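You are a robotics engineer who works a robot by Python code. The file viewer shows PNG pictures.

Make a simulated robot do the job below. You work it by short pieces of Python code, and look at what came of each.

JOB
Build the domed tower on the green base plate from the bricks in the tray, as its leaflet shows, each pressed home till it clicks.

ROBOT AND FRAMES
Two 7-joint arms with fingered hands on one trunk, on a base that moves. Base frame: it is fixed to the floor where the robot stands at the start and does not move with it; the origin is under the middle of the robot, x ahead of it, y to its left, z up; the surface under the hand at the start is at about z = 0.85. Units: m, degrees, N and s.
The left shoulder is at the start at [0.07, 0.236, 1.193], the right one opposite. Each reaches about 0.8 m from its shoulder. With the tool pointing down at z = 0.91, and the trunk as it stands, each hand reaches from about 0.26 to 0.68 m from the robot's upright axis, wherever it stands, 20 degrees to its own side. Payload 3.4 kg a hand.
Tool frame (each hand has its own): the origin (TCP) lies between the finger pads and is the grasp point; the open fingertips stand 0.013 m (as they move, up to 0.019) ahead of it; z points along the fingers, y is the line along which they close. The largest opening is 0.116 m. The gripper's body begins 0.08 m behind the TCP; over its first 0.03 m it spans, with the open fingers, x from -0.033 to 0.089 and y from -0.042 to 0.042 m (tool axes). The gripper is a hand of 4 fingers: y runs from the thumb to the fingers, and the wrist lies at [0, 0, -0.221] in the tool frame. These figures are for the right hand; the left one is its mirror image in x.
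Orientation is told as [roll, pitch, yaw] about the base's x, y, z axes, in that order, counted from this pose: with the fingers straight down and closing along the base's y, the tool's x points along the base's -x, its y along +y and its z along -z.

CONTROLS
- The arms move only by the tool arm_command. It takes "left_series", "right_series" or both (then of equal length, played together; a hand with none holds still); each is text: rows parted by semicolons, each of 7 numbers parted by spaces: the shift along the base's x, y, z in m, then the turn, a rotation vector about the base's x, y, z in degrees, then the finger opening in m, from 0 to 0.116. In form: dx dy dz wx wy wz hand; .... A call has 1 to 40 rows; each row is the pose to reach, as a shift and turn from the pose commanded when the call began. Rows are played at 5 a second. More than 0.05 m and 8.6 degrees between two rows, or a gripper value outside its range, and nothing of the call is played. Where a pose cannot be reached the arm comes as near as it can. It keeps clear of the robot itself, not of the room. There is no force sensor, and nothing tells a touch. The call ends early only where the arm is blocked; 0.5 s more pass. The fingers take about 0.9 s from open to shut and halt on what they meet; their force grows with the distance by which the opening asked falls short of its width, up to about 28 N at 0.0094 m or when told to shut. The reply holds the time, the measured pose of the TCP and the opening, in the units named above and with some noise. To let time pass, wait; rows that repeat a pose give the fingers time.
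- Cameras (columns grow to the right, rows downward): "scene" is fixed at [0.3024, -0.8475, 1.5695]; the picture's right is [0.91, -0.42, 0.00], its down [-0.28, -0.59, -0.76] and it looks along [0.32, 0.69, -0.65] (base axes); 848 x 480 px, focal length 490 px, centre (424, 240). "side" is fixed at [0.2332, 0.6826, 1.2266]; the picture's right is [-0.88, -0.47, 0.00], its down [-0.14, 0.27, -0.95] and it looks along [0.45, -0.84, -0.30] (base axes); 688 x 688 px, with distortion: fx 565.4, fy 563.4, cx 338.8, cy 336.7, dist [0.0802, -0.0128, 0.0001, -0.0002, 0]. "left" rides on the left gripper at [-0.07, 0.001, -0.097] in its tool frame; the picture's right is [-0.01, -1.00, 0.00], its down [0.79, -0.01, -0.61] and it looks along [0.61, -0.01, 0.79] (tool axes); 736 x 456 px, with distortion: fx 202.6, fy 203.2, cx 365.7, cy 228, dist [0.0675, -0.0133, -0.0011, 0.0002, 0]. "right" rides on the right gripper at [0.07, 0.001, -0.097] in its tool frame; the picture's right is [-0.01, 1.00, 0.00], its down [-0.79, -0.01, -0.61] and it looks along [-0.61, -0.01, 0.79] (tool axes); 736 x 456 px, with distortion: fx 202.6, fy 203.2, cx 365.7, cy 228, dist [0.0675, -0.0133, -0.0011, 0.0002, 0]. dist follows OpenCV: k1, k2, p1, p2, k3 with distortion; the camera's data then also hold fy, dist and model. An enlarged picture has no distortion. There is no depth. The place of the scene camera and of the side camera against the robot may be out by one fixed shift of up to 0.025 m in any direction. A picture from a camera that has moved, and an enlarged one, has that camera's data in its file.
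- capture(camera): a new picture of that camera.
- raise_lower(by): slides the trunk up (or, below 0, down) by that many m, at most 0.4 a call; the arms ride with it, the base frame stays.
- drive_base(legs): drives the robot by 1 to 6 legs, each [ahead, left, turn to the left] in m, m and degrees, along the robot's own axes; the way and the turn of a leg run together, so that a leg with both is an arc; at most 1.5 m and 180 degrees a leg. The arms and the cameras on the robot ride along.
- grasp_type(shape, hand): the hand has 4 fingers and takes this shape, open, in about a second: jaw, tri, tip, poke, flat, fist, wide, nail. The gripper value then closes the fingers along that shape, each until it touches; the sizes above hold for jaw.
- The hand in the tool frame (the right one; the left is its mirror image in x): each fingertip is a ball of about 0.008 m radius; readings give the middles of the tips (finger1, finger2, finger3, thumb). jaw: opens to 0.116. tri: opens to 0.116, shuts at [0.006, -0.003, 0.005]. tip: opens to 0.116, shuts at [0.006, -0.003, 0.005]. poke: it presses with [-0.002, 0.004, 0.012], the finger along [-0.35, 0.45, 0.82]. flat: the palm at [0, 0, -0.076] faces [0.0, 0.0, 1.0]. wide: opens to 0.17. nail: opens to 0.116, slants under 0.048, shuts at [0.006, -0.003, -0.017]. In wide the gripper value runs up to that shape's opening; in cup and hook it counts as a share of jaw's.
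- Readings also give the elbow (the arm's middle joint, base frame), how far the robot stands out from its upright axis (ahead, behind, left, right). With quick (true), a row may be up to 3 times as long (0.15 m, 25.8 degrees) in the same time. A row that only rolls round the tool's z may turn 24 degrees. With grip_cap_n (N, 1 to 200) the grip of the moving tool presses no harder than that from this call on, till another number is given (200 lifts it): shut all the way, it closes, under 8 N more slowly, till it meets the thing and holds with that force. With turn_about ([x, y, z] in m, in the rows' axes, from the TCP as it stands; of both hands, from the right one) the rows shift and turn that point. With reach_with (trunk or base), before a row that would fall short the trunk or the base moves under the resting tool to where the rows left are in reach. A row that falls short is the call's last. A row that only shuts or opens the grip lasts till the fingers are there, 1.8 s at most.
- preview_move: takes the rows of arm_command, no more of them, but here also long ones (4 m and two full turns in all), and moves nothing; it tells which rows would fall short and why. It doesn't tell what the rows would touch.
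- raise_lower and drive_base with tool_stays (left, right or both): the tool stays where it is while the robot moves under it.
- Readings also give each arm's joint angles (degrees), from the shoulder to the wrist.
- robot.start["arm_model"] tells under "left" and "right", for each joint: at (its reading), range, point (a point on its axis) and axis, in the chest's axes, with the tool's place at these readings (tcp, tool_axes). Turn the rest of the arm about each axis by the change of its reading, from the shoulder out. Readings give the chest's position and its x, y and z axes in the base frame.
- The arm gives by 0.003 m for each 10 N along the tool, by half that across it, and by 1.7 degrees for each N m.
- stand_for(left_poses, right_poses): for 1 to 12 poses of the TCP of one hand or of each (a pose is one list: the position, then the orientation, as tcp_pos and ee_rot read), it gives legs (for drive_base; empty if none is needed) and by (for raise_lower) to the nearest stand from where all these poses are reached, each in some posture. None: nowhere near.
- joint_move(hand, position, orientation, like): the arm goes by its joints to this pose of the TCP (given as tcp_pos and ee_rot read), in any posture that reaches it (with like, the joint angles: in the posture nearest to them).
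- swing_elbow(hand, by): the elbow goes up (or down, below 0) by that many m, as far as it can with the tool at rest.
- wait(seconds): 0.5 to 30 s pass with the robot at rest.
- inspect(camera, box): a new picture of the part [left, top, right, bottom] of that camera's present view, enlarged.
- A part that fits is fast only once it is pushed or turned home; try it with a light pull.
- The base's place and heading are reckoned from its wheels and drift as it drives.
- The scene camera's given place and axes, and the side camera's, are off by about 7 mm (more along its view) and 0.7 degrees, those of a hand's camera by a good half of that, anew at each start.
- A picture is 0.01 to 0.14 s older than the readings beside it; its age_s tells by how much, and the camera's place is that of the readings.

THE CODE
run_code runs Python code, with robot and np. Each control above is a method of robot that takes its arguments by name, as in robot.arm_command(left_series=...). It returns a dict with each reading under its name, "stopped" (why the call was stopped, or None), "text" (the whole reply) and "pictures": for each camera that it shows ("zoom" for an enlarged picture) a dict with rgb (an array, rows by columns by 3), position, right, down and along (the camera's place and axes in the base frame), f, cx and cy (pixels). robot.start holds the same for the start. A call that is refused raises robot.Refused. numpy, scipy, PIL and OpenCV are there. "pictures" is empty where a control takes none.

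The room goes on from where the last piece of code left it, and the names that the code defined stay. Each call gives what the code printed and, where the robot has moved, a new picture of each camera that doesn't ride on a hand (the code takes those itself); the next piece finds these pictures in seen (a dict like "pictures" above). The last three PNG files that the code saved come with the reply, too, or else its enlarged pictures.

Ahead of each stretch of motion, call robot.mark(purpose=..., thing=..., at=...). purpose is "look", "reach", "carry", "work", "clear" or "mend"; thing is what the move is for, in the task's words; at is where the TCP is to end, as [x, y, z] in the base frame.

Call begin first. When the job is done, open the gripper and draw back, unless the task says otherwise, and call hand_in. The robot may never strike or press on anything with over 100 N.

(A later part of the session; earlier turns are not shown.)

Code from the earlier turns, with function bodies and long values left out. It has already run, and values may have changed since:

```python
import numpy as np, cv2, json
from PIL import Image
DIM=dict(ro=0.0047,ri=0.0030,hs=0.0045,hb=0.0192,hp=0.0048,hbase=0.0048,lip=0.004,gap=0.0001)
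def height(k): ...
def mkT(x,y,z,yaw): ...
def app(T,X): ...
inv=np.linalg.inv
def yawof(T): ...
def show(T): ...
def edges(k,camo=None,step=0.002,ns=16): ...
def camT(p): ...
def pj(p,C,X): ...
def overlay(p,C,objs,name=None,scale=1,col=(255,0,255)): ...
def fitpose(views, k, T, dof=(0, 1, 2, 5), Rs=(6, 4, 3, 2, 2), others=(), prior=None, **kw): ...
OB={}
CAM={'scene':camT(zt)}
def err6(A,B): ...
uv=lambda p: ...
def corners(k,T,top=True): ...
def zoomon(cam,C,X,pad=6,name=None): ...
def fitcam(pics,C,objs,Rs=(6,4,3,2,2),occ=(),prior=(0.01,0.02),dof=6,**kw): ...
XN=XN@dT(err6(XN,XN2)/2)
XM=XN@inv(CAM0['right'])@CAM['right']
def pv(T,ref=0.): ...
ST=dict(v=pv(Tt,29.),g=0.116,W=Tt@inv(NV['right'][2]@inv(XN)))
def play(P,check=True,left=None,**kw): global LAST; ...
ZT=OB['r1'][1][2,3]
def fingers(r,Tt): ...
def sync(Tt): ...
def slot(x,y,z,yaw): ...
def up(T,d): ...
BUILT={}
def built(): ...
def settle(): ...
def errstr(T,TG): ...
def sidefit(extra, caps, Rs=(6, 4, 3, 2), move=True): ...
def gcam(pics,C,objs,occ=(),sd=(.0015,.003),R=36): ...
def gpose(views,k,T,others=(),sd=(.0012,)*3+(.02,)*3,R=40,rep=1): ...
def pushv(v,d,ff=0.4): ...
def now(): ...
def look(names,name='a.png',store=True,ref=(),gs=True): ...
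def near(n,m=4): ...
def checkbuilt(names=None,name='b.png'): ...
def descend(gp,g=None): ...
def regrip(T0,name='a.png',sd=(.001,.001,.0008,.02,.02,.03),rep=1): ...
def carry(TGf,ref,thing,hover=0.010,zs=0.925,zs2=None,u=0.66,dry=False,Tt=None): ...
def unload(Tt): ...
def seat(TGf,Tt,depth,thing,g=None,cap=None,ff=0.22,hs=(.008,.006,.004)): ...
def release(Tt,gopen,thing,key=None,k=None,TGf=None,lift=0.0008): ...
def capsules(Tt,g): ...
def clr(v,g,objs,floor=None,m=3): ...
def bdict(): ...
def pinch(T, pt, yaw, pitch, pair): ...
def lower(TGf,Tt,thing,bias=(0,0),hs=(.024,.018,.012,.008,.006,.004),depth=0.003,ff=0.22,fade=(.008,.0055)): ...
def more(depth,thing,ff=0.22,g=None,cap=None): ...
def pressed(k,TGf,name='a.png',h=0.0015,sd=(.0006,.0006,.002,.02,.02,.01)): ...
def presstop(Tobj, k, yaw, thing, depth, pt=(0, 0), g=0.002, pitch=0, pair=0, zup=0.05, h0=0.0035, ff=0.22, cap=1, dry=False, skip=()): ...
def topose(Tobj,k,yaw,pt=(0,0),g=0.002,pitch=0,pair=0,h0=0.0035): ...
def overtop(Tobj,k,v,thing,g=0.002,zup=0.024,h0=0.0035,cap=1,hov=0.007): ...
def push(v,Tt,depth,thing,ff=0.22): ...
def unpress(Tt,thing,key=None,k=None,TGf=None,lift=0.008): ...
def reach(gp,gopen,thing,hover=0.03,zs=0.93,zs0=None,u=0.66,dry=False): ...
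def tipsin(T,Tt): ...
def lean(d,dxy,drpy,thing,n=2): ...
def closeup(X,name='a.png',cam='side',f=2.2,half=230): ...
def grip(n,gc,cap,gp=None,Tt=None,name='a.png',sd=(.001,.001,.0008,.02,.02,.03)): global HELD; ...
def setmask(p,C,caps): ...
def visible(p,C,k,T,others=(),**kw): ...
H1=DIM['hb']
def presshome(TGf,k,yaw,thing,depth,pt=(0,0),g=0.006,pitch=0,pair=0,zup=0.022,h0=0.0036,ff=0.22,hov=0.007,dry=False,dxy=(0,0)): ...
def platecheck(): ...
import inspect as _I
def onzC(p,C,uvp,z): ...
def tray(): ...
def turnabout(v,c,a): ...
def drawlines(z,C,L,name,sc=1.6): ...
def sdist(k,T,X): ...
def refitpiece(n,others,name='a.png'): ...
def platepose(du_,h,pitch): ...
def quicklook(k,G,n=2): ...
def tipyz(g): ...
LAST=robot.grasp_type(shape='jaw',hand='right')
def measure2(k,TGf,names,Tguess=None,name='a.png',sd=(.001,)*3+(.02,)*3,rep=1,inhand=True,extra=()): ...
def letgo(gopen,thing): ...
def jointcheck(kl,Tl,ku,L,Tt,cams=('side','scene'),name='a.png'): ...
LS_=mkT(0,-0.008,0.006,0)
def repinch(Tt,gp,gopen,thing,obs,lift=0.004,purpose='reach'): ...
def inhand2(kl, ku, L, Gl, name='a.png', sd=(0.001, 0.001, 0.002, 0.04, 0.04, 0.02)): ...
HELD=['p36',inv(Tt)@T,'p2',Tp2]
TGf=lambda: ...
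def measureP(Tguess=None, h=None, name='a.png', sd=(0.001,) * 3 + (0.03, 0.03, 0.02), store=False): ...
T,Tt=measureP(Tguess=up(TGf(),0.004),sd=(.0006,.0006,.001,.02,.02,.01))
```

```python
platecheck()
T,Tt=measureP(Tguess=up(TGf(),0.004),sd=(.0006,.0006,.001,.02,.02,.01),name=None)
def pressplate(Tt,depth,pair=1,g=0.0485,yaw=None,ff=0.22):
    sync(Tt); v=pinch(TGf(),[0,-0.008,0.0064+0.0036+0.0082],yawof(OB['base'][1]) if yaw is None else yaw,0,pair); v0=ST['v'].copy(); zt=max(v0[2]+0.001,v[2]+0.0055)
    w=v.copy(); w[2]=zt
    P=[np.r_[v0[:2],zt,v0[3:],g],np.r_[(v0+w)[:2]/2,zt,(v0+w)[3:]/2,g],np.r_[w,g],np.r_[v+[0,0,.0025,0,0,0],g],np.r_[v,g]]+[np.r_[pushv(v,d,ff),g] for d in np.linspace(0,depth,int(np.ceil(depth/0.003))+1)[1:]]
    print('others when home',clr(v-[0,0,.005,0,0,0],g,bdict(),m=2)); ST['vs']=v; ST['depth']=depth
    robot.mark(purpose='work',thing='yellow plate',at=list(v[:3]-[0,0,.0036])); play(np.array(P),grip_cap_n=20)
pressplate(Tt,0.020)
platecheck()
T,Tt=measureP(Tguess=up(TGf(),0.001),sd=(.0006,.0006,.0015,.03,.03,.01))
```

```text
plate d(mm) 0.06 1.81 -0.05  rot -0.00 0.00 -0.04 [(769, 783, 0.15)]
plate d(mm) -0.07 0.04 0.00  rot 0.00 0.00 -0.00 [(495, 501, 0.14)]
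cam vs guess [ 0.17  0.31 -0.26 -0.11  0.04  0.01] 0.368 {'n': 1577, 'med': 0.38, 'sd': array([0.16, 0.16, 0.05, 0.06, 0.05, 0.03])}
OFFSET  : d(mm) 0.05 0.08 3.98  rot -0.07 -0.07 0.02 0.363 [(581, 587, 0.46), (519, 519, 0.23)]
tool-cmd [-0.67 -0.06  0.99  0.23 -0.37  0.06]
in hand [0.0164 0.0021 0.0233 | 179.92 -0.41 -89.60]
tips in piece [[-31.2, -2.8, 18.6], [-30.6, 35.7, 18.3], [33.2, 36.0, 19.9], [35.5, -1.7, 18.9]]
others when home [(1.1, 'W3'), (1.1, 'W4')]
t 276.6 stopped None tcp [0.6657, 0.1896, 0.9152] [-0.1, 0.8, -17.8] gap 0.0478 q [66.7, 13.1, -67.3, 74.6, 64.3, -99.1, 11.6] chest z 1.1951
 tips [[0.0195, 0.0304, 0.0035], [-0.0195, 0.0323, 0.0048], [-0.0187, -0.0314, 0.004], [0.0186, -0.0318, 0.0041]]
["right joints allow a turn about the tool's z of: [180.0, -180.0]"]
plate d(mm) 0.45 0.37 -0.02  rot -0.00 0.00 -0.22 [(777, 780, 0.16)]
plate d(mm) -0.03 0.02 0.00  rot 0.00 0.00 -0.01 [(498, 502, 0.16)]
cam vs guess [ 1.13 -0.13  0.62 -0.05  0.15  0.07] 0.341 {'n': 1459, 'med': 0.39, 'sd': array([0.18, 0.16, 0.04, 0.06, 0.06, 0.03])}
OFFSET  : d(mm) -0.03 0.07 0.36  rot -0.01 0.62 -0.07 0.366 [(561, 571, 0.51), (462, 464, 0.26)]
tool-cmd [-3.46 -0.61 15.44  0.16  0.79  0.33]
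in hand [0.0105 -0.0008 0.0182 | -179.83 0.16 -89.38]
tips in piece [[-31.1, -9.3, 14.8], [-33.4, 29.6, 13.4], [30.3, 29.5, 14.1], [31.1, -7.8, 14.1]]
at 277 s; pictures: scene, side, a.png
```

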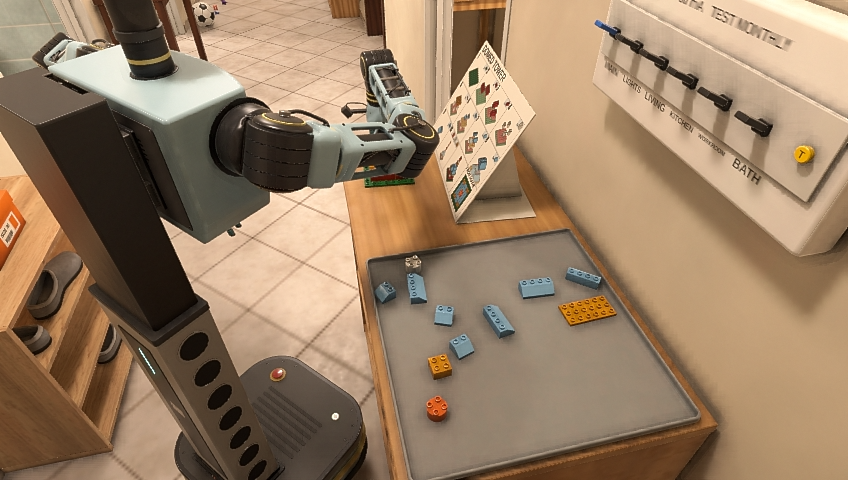

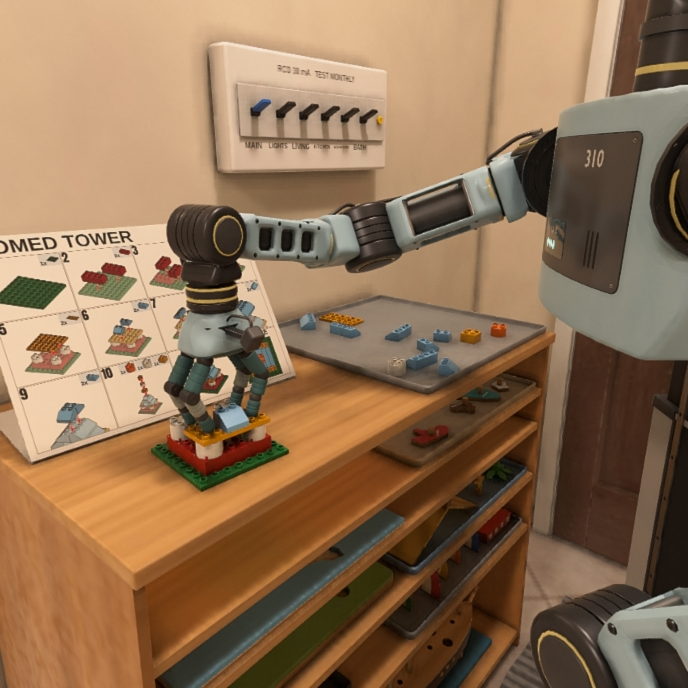

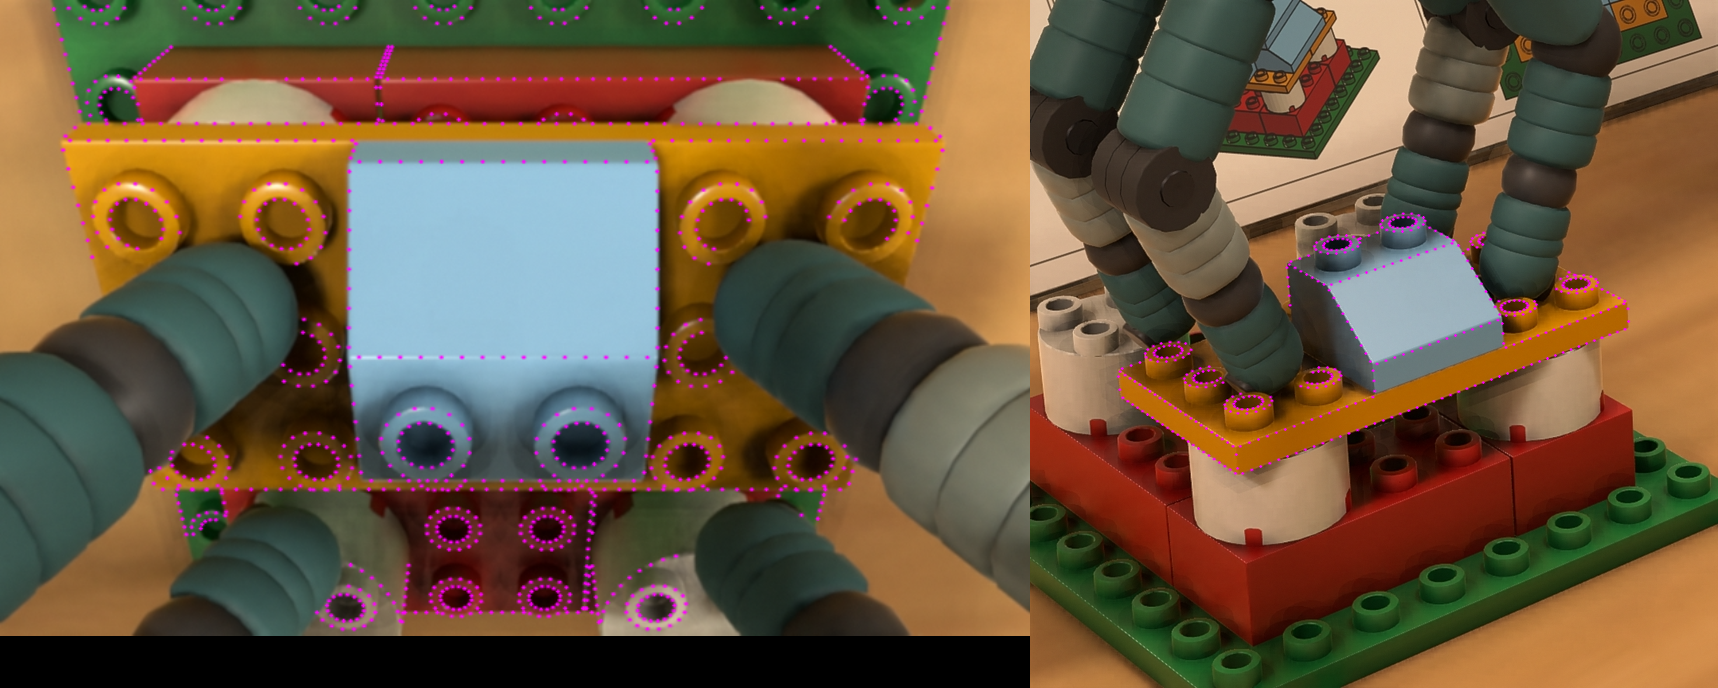

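```python
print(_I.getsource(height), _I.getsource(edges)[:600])
DIM['hp']=0.0064; HP=0.0064; LS_=mkT(0,-0.008,HP,0)
T,Tt=measureP(Tguess=up(TGf(),0.0),sd=(.0006,.0006,.001,.02,.02,.01),name=None)
caps=fingers(LAST,Tt); zs=zoomon('side',CAM['side'],corners('p36',T)); setmask(zs,CAM['side'],caps)
for k,L in (('p36',np.eye(4)),('s22',LS_)):
    oth=built()+[(kk,TGf()@LL) for kk,LL in (('p36',np.eye(4)),('s22',LS_)) if kk!=k]
    T1,i=fitpose([(zs,CAM['side'])],k,TGf()@L,dof=(2,3,4),Rs=(4,3,2,2),others=oth,step=0.001); print(k,errstr(T1,TGf()@L),i)
z=closeup(slot(-40,40,2*H1,0)[:3,3],'a.png',f=3.5,half=150); z=closeup(slot(-40,-32,2*H1,0)[:3,3],'b.png',f=3.5,half=150)
```

```text
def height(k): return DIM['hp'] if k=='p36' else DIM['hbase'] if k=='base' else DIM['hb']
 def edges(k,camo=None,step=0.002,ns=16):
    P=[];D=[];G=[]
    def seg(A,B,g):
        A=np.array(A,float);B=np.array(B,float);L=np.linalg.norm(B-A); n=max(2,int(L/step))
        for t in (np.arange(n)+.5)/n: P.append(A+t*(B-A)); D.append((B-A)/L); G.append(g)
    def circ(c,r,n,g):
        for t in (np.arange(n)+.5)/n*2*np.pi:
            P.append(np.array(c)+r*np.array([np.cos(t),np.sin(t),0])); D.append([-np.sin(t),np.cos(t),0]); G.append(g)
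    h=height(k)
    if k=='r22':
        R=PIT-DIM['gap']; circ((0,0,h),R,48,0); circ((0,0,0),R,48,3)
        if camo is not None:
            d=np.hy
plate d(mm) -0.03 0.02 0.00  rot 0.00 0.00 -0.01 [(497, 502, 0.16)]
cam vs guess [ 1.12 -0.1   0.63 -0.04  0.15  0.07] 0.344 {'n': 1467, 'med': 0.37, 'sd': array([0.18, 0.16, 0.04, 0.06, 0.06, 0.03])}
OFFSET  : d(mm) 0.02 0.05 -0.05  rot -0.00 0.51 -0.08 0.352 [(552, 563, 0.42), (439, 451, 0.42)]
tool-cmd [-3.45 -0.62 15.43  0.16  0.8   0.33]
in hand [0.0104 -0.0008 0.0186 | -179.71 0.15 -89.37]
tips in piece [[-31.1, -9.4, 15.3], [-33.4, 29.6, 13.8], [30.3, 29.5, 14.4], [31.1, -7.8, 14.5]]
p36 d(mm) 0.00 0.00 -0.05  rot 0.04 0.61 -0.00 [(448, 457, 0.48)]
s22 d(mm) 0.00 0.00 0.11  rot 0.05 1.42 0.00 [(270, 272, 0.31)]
at 277 s; pictures: a.png, b.png
```

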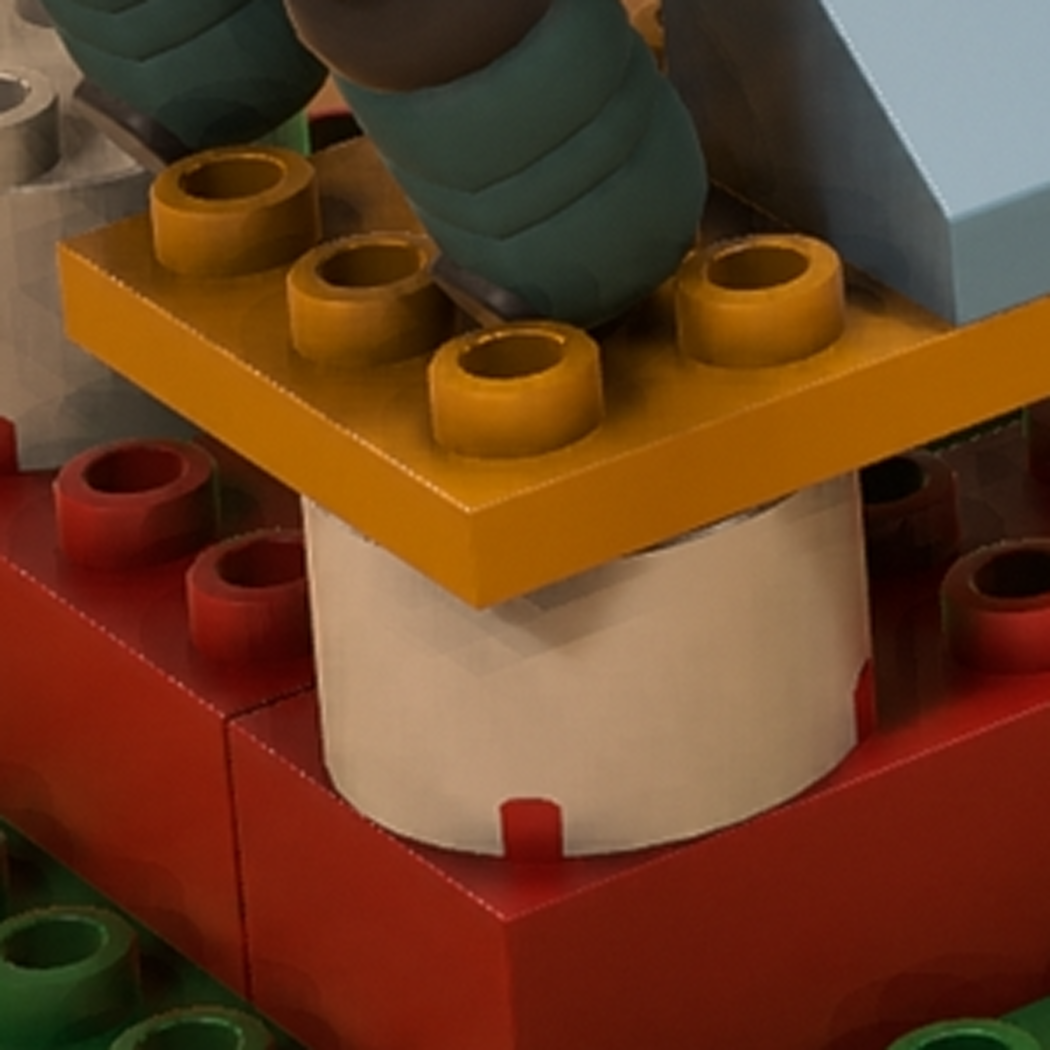

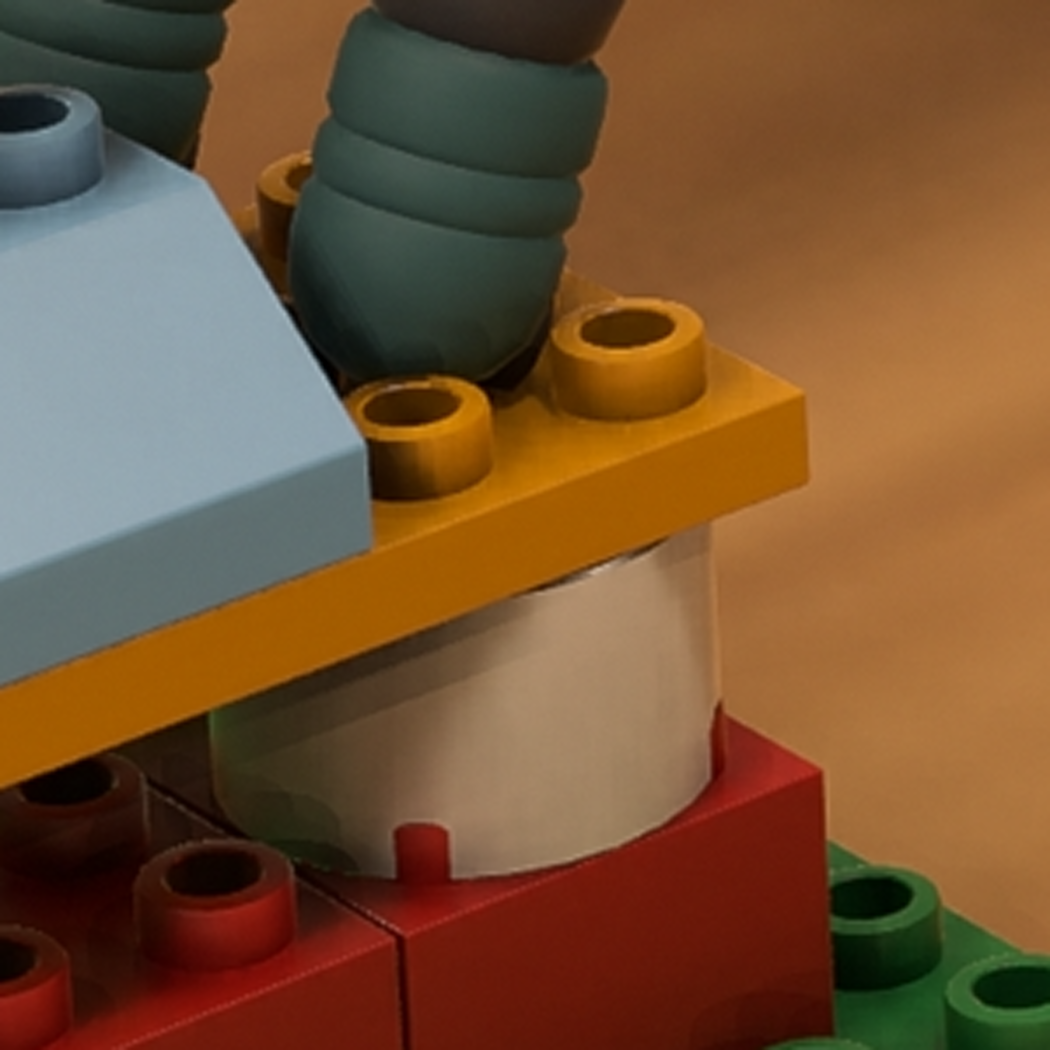

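```python
DIM['hp']=0.006; HP=0.006; LS_=mkT(0,-0.008,HP,0)
lean(0.004,(-3.5,0),(0,0,0),'yellow plate')
T,Tt=measureP(Tguess=up(TGf(),0.0),sd=(.0006,.0006,.001,.02,.02,.01),name=None)
z=closeup(slot(-40,40,2*H1,0)[:3,3],'a.png',f=3.5,half=150)
```

```text
t 277.7 stopped None tcp [0.6653, 0.1898, 0.9153] [-0.2, 1.0, -18.1] gap 0.047 q [68.1, 13.0, -68.8, 73.9, 66.0, -98.6, 12.1] chest z 1.1938
 tips [[0.0195, 0.0304, 0.0035], [-0.0195, 0.0323, 0.0048], [-0.0187, -0.0314, 0.004], [0.0179, -0.0314, 0.0048]]
["right joints allow a turn about the tool's z of: [180.0, -180.0]"]
plate d(mm) -0.05 0.07 0.00  rot 0.00 0.00 -0.02 [(497, 502, 0.15)]
cam vs guess [-0.22 -0.44  0.49 -0.13  0.09  0.07] 0.371 {'n': 1468, 'med': 0.38, 'sd': array([0.17, 0.16, 0.04, 0.06, 0.06, 0.03])}
OFFSET  : d(mm) -0.02 0.10 0.29  rot 0.03 -0.04 0.01 0.368 [(565, 575, 0.46), (476, 476, 0.3)]
tool-cmd [-1.68 -2.39 19.79 -0.18  0.86  0.07]
in hand [0.0100 -0.0004 0.0186 | -179.11 -0.21 -89.72]
tips in piece [[-30.8, -9.4, 15.2], [-32.9, 29.6, 13.3], [30.8, 29.1, 14.3], [31.0, -7.5, 14.1]]
at 278 s; pictures: scene, side, a.png
```

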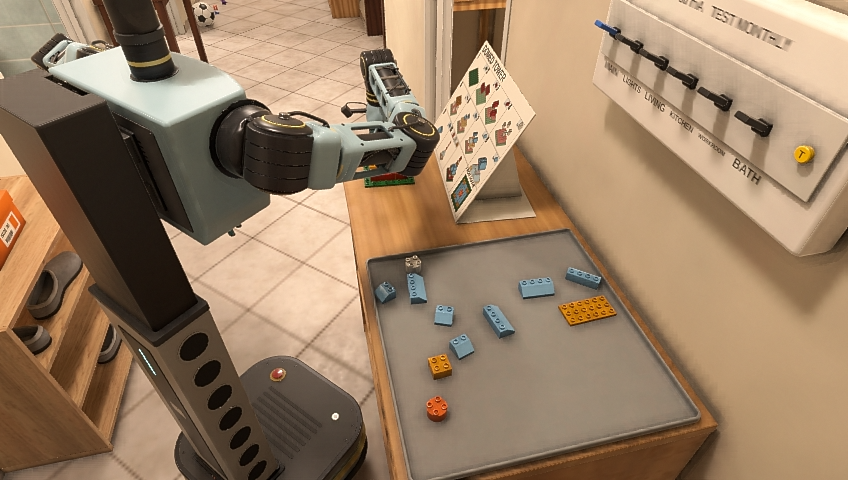

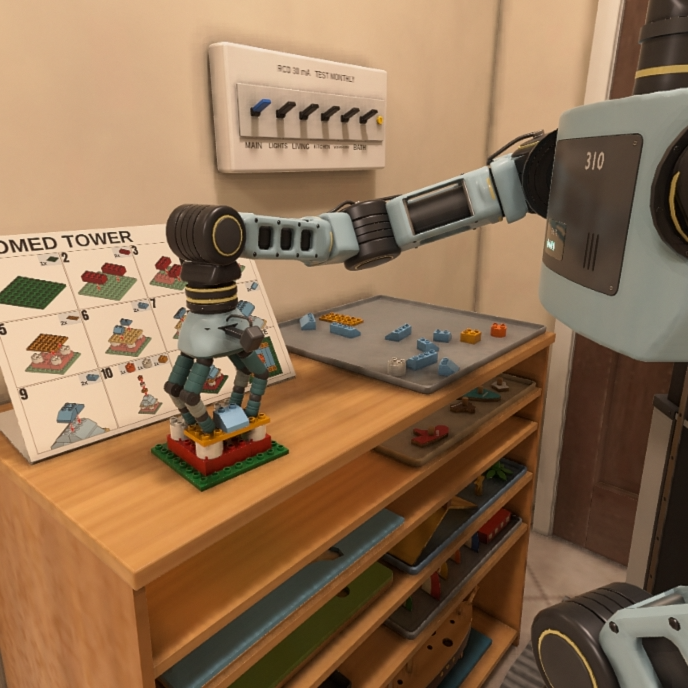

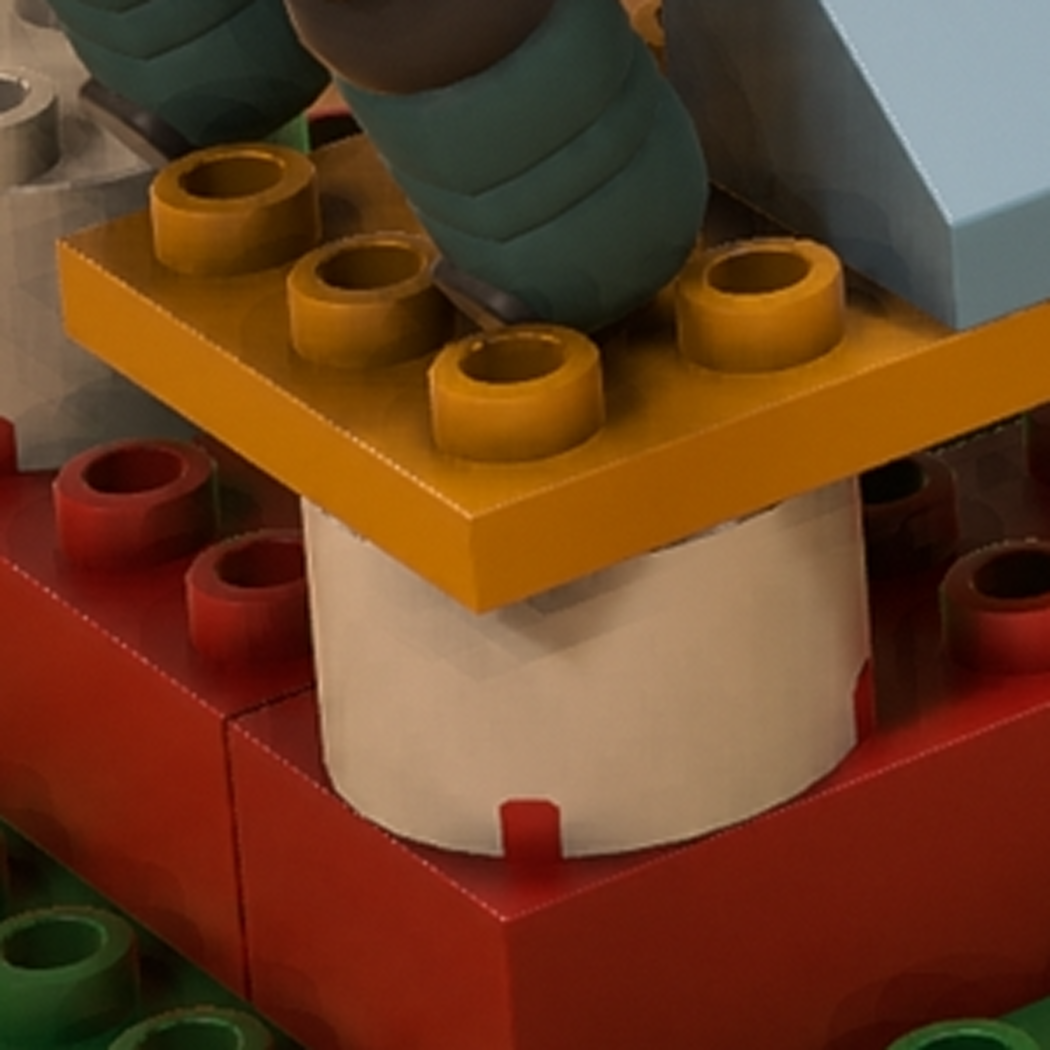

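```python
caps=fingers(LAST,Tt); zs=zoomon('side',CAM['side'],corners('p36',T)); setmask(zs,CAM['side'],caps)
def edge_z(z,Cc,A,B,zs_=np.arange(-1.5,1.51,0.05)*1e-3):
    im=cv2.GaussianBlur(z['rgb'].astype(np.float32),(0,0),0.7); X=A+(B-A)*np.linspace(0,1,60)[:,None]; out=[]
    from scipy.ndimage import map_coordinates
    pr=np.array([[map_coordinates(im[...,c],pj(z,Cc,X+[0,0,d])[:,::-1].T,order=1) for c in range(3)] for d in zs_])
    gr=np.linalg.norm(np.gradient(pr,axis=0),axis=1).mean(1); return round(zs_[gr.argmax()]*1e3,2)
S=lambda x,y,z_:slot(x,y,z_,0)[:3,3]
for nm,a,b in (('plate top near',S(-47.73,45,2*H1+.006),S(-47.73,18,2*H1+.006)),('plate bottom near',S(-47.73,15,2*H1),S(-47.73,-15,2*H1)),('plate top left',S(-45,47.73,2*H1+.006),S(-3,47.73,2*H1+.006)),('plate bottom left',S(-18,47.73,2*H1),S(-2,47.73,2*H1)),('plate top far-left',S(-.27,47,2*H1+.006),S(-.27,42,2*H1+.006)),
   ('slope bottom',S(-47.73,14,2*H1+.006),S(-47.73,-14,2*H1+.006)),('slope top',S(-32,14,3*H1+.006),S(-32,-14,3*H1+.006)),('red top near',S(-47.73,20,H1),S(-47.73,-12,H1)),('red top left',S(-14,47.73,H1),S(15,47.73,H1))):
    print(nm,edge_z(zs,CAM['side'],a,b))
```

```text
plate top near 0.3
plate bottom near 0.25
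plate top left 0.65
plate bottom left 0.05
plate top far-left 0.3
slope bottom 0.65
slope top 0.35
red top near -0.1
red top left 0.45
at 278 s; pictures: 1277_zoom.png
```

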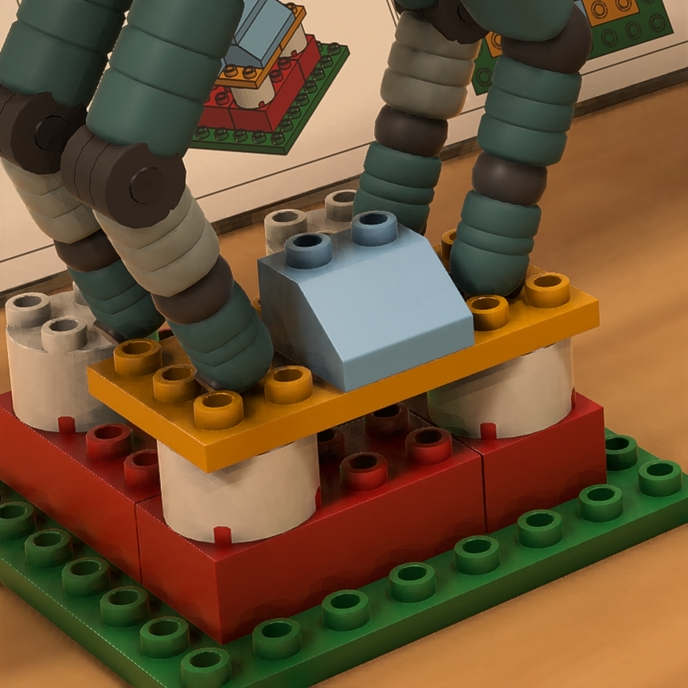

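```python
HP=0.0064
unpress(Tt,'',None,lift=0.010)
Bi=inv(OB['base'][1]); BUILT['P1']=('p36',Bi@slot(-24,0,2*H1+0.0004,-90)); BUILT['S1']=('s22',Bi@slot(-32,0,2*H1+HP,-90))
Ts=OB['s3'][1]
for yw,pr in ((-90,1),(90,1),(-90,-1),(90,-1)):
    gp=pinch(Ts,[0,0.0025,0.011],yawof(Ts)+yw,0,pr); print(yw,pr,gp,clr(gp,0.044,tray(),floor=ZT,m=4),clr(gp,0.011,{k:v for k,v in tray().items() if k!='s3'},m=2))
gp=pinch(Ts,[0,0.0025,0.011],yawof(Ts)-90,0,1)
reach(gp,0.044,'small blue slope',hover=0.0005,zs=0.925,zs0=0.962,u=0.64,dry=True)
```

```text
-90 1 [  0.5702  -0.4156   0.8713   0.       0.     -84.6791] [(-2.7, 'ye'), (2.0, 'floor'), (6.3, 's3'), (22.4, 'L2')] [(3.6, 'ye'), (26.2, 'L2')]
90 1 [ 0.5667 -0.3778  0.8713  0.      0.     95.3209] [(-2.7, 'ye'), (2.0, 'floor'), (6.3, 's3'), (12.6, 's2')] [(3.6, 'ye'), (4.4, 's2')]
-90 -1 [  0.5667  -0.3778   0.8713   0.       0.     -84.6791] [(-2.7, 'ye'), (2.0, 'floor'), (6.3, 's3'), (12.6, 's2')] [(3.6, 'ye'), (4.4, 's2')]
90 -1 [ 0.5702 -0.4156  0.8713  0.      0.     95.3209] [(-2.7, 'ye'), (2.0, 'floor'), (6.3, 's3'), (22.4, 'L2')] [(3.6, 'ye'), (26.2, 'L2')]
rows 22 clear (-2.6, 'ye')
every row is in reach
right fingertips at the last pose, as now bent (base frame): [[0.603, -0.395, 0.867], [0.609, -0.433, 0.866], [0.545, -0.439, 0.868], [0.542, -0.402, 0.867]]
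at 278 s; pictures: scene, side
```

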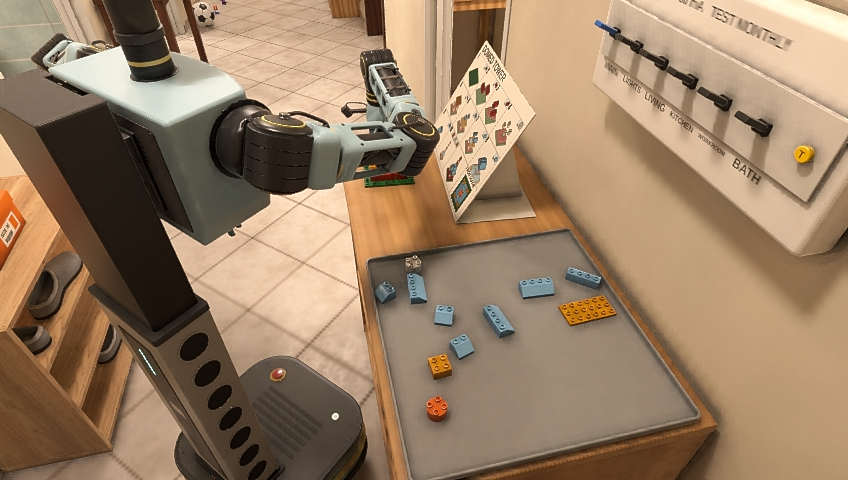

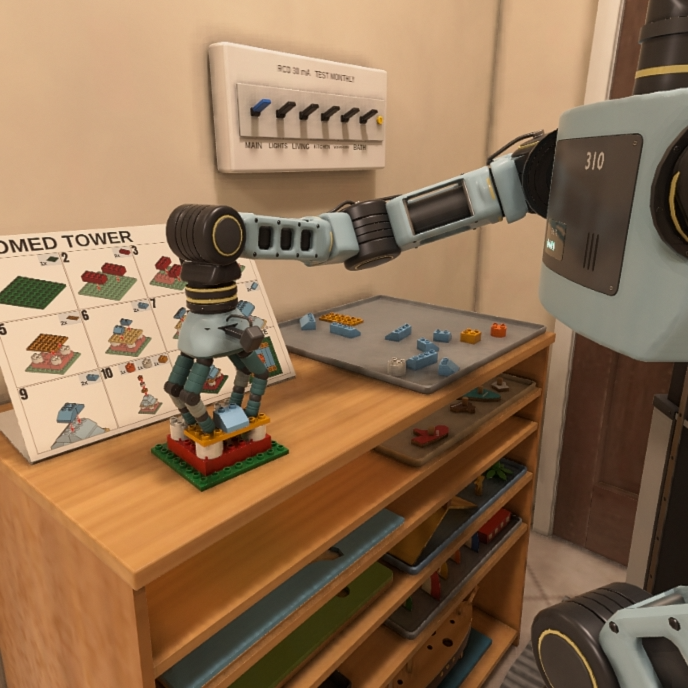

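```python
def options(n,py=(0.0025,),g=0.042,pz=0.011,pitches=(0,),dxs=(0,),skip=(),gc=0.011,top=8):
    Ts=OB[n][1]; ob={k:v for k,v in tray().items() if k not in skip and k!='base'}; oth={k:v for k,v in ob.items() if k!=n}; out=[]
    for yw in (-90,90):
      for pr in (1,-1):
        for p in pitches:
          for y in py:
            for dx in dxs:
                gp=pinch(Ts,[dx,y,pz],(yawof(Ts)+yw+180)%360-180,-pr*p,pr)
                c=min(clr(gp+[0,0,h,0,0,0],g,ob,m=1)[0] for h in (0,.008,.016)); c2=clr(gp,gc,oth,m=1)[0]
                out.append((min(c[0],c2[0]),round(gp[5]),pr,-pr*p,y,dx,c,c2))
    for o in sorted(out,reverse=True)[:top]: print(n,o)
options('s2',top=4); options('s3',py=(.0025,.005),g=0.039,pitches=(0,15,30),dxs=(0,.001),top=10); options('s1',pitches=(0,),skip=('L1',),top=4)
```

```text
s2 (3.2, 54, 1, 0, 0.0025, 0, (3.2, 'L1'), (13.3, 'L1'))
s2 (3.2, -126, -1, 0, 0.0025, 0, (3.2, 'L1'), (13.3, 'L1'))
s2 (0.4, 54, -1, 0, 0.0025, 0, (0.4, 's3'), (7.0, 's3'))
s2 (0.4, -126, 1, 0, 0.0025, 0, (0.4, 's3'), (7.0, 's3'))
s3 (3.3, 95, -1, 30, 0.005, 0, (3.3, 'ye'), (9.7, 'ye'))
s3 (3.3, -85, 1, -30, 0.005, 0, (3.3, 'ye'), (9.7, 'ye'))
s3 (2.8, 95, -1, 30, 0.005, 0.001, (2.8, 's3'), (10.3, 'ye'))
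s3 (2.8, -85, 1, -30, 0.005, 0.001, (2.8, 's3'), (10.3, 'ye'))
s3 (2.7, 95, -1, 15, 0.005, 0.001, (2.7, 'ye'), (7.9, 'ye'))
s3 (2.7, -85, 1, -15, 0.005, 0.001, (2.7, 'ye'), (7.9, 'ye'))
s3 (2.4, 95, -1, 15, 0.005, 0, (2.4, 'ye'), (7.4, 'ye'))
s3 (2.4, -85, 1, -15, 0.005, 0, (2.4, 'ye'), (7.4, 'ye'))
s3 (1.9, 95, -1, 30, 0.0025, 0.001, (1.9, 'ye'), (8.3, 'ye'))
s3 (1.9, -85, 1, -30, 0.0025, 0.001, (1.9, 'ye'), (8.3, 'ye'))
s1 (5.3, 8, 1, 0, 0.0025, 0, (5.3, 's1'), (10.6, 'rim'))
s1 (5.3, -172, -1, 0, 0.0025, 0, (5.3, 's1'), (10.6, 'rim'))
s1 (-7.5, 8, -1, 0, 0.0025, 0, (-7.5, 'rim'), (-6.7, 'rim'))
s1 (-7.5, -172, 1, 0, 0.0025, 0, (-7.5, 'rim'), (-6.7, 'rim'))
at 278 s; pictures: none, as the robot has not moved
```

```python
options('s2',g=0.042,pitches=(0,15),dxs=(0,.001,-.001),top=10)
TG2=OB['p1'][1]@mkT(0,-0.008,HP,0); print(show(TG2))
for pr in (1,-1):
    v=pinch(up(TG2,0.0036),[0,0.0025,0.0105],yawof(TG2)-90,0,pr); print(pr,v,uv(v),clr(v,0.042,tray()),clr(v,0.011,{k:w for k,w in tray().items() if k!='p1'}))
    v=pinch(TG2,[0,0.006,0.013],yawof(TG2)-90,0,pr); print('  handle',clr(v,0.044,tray()))
```

```text
s2 (5.3, 54, 1, -15, 0.0025, 0, (5.3, 's2'), (19.6, 'L1'))
s2 (5.3, 54, -1, 15, 0.0025, 0, (5.3, 's2'), (14.7, 's3'))
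s2 (5.3, -126, 1, -15, 0.0025, 0, (5.3, 's2'), (14.7, 's3'))
s2 (5.3, -126, -1, 15, 0.0025, 0, (5.3, 's2'), (19.6, 'L1'))
s2 (4.3, 54, 1, -15, 0.0025, 0.001, (4.3, 's2'), (20.4, 'L1'))
s2 (4.3, 54, 1, -15, 0.0025, -0.001, (4.3, 's2'), (18.9, 'L1'))
s2 (4.3, 54, -1, 15, 0.0025, 0.001, (4.3, 's2'), (14.1, 's3'))
s2 (4.3, 54, -1, 15, 0.0025, -0.001, (4.3, 's2'), (15.3, 's3'))
s2 (4.3, -126, 1, -15, 0.0025, 0.001, (4.3, 's2'), (14.1, 's3'))
s2 (4.3, -126, 1, -15, 0.0025, -0.001, (4.3, 's2'), (15.3, 's3'))
[0.8224 -0.4322 0.8620 | 0.00 0.00 -10.02]
1 [   0.8196   -0.4484    0.8809    0.        0.     -100.0237] [ 0.8984 -0.2562] [(2.6, 'p1'), (26.2, 'rim'), (43.7, 'L4')] [(34.8, 'rim'), (46.9, 'L4'), (57.2, 'L3')]
  handle [(1.3, 'p1'), (25.0, 'rim'), (40.0, 'L4')]
-1 [   0.8262   -0.411     0.8809    0.        0.     -100.0237] [ 0.8966 -0.2182] [(2.6, 'p1'), (11.4, 'L4'), (18.6, 'L3')] [(18.8, 'L4'), (27.5, 'L3'), (35.9, 'rim')]
  handle [(1.3, 'p1'), (8.0, 'L4'), (14.8, 'L3')]
at 278 s; pictures: none, as the robot has not moved
```

```python
Ts=OB['s2'][1]; gp=pinch(Ts,[0,0.0025,0.011],yawof(Ts)-90,-15,1); print(gp)
reach(gp,0.044,'small blue slope',hover=0.0005,zs=0.925,zs0=0.962,u=0.64)
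Z,C,Cn,Tt=look(near('s2')); tipsin(Ts,Tt)
checkbuilt(names=['P1','S1','W3','W4'],name='b.png')
```

```text
[   0.5646   -0.3359    0.8761    0.      -15.     -125.8644]
rows 22 clear (5.3, 's3')
t 284.3 stopped None tcp [0.5699, -0.337, 0.8767] [-0.3, -15.0, -125.6] gap 0.0434 q [51.3, 119.8, -85.6, 136.4, 79.5, -71.0, 85.2] chest z 1.1929
 tips [[0.0185, 0.0305, 0.0047], [-0.018, 0.0303, 0.0053], [-0.0193, -0.0304, 0.0047], [0.0182, -0.0297, 0.0049]]
["right joints allow a turn about the tool's z of: [90.0, -260.0]"]
cam vs guess [ 0.57 -0.1  -1.12  0.06  0.04 -0.05] 0.309 {'n': 1625, 'med': 0.54, 'sd': array([0.08, 0.05, 0.04, 0.02, 0.03, 0.02])}
tool-cmd [ 0.07  1.03 -0.2  -0.34  0.06  0.35]
tips in piece [[29.8, 3.1, 11.4], [29.8, -32.3, 20.2], [-30.9, -33.7, 21.5], [-30.4, 2.5, 11.6]]
plate d(mm) 3.74 -0.36 -2.22  rot 0.00 0.00 -0.39 [(535, 773, 0.48)]
W3 height error mm -1.83 0.11 [(11, 26, 0.51)]
W4 height error mm -1.62 0.06 [(25, 47, 0.9)]
P1 height error mm -1.91 0.14 [(411, 663, 0.53)]
S1 height error mm -1.51 0.07 [(131, 231, 0.66)]
at 284 s; pictures: scene, side, a.png, b.png
```

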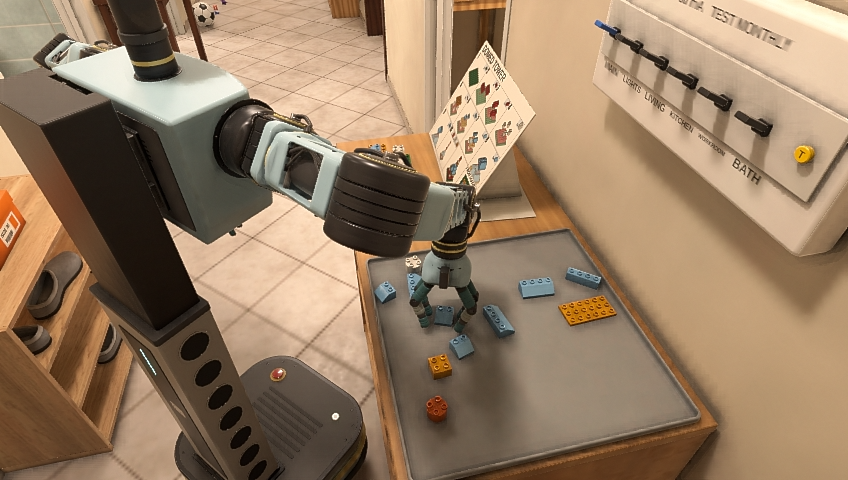

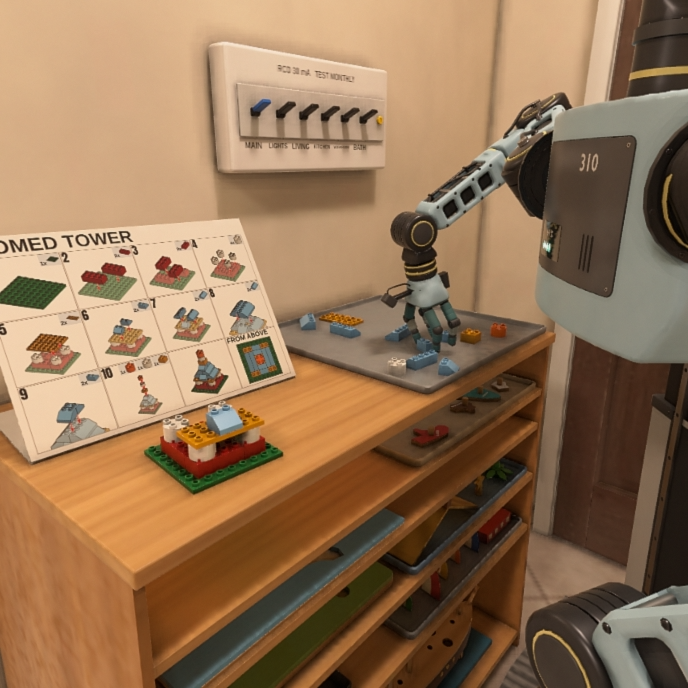

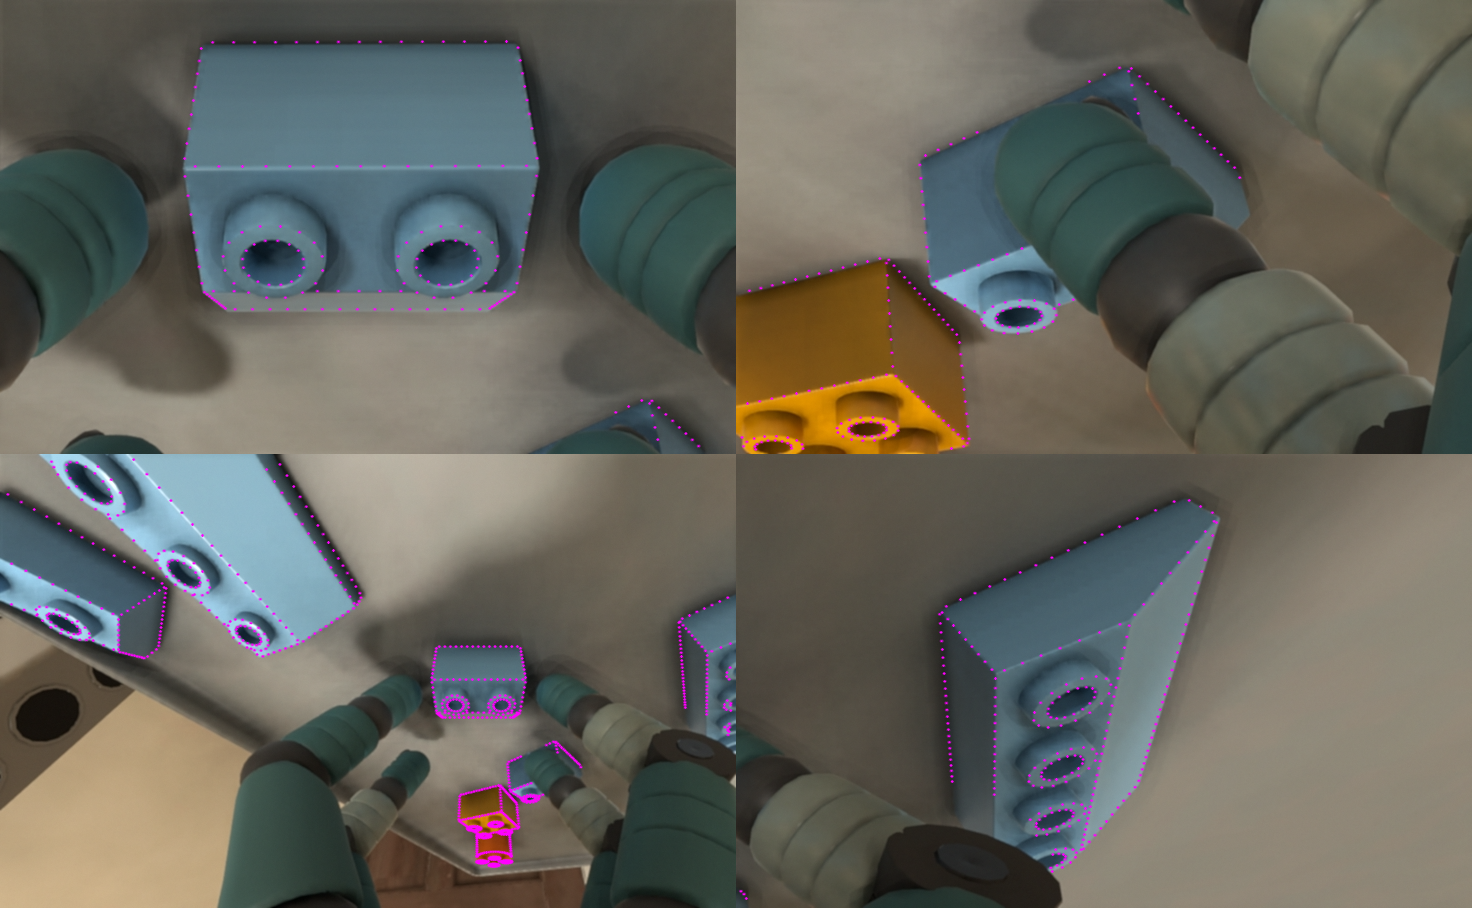

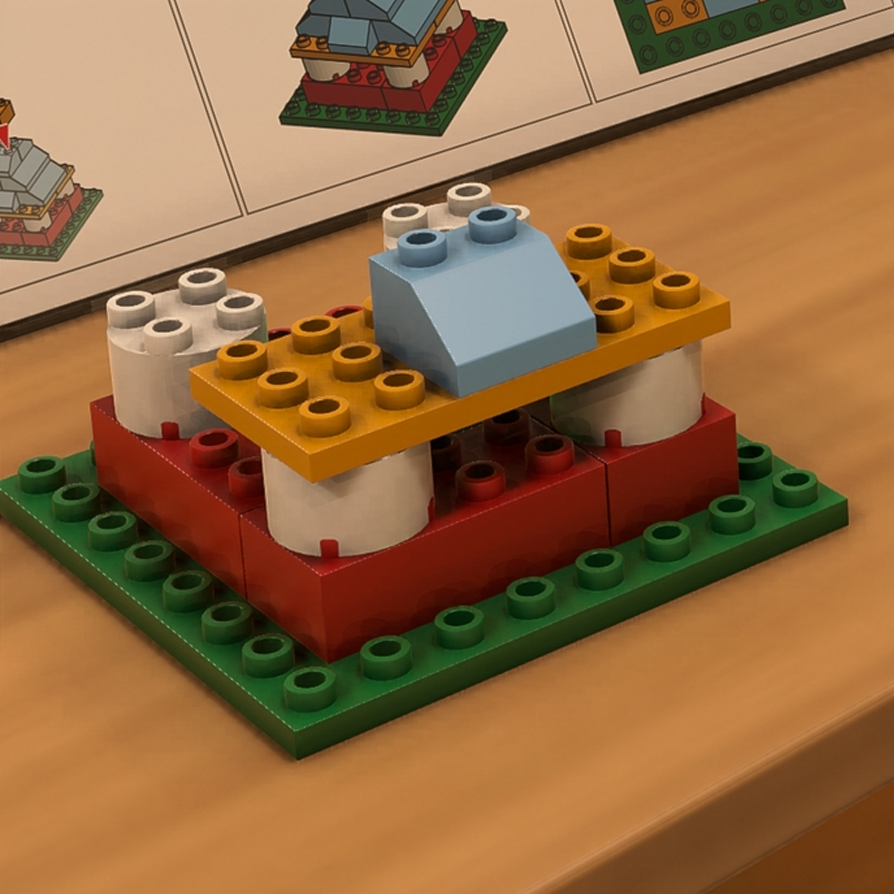

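```python
def findbase(R=0.012):
    settle(); caps=fingers(LAST,now()); ob=built(); B0=ob[0][1]; z=zoomon('side',CAM['side'],corners(*ob[0]),pad=14); setmask(z,CAM['side'],caps); best=[]
    for dx in np.arange(-R,R+1e-6,0.004):
        for dy in np.arange(-R,R+1e-6,0.004):
            B=B0@mkT(dx,dy,0,0); oth=[(k,B@T) for k,T in BUILT.values()]
            B,s=gpose([(z,CAM['side'])],'base',B,oth,sd=(.0012,.0012,1e-6,1e-6,1e-6,.02),R=24); best.append((s,B))
    s,B=max(best,key=lambda a:a[0]); B=mkT(B[0,3],B[1,3],B0[2,3],yawof(B)); print('found',errstr(B,B0),round(s,2),sorted([round(a[0],2) for a in best])[-6:]); OB['base'][1]=B
findbase(); checkbuilt(names=['P1','S1','W1','W2','W3','W4'],name=None); print(show(OB['base'][1]))
```

```text
found d(mm) -3.15 9.30 0.00  rot 0.00 0.00 0.04 0.27 [0.19, 0.21, 0.24, 0.25, 0.25, 0.27]
plate d(mm) 0.06 -0.10 -0.10  rot 0.00 -0.00 -0.07 [(777, 783, 0.13)]
W1 height error mm -0.10 0.36 [(93, 93, 0.17)]
W2 height error mm -0.10 0.38 [(182, 183, 0.28)]
W3 height error mm 2393.51 0.38 None
W4 height error mm 0.41 0.54 [(50, 50, 0.33)]
P1 height error mm -0.13 0.4 [(651, 653, 0.34)]
S1 height error mm -0.07 0.43 [(236, 237, 0.3)]
[0.6756 0.1936 0.8506 | 0.00 0.00 -18.74]
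at 284 s; pictures: 1312_zoom.png, 1313_zoom.png, 1314_zoom.png
```

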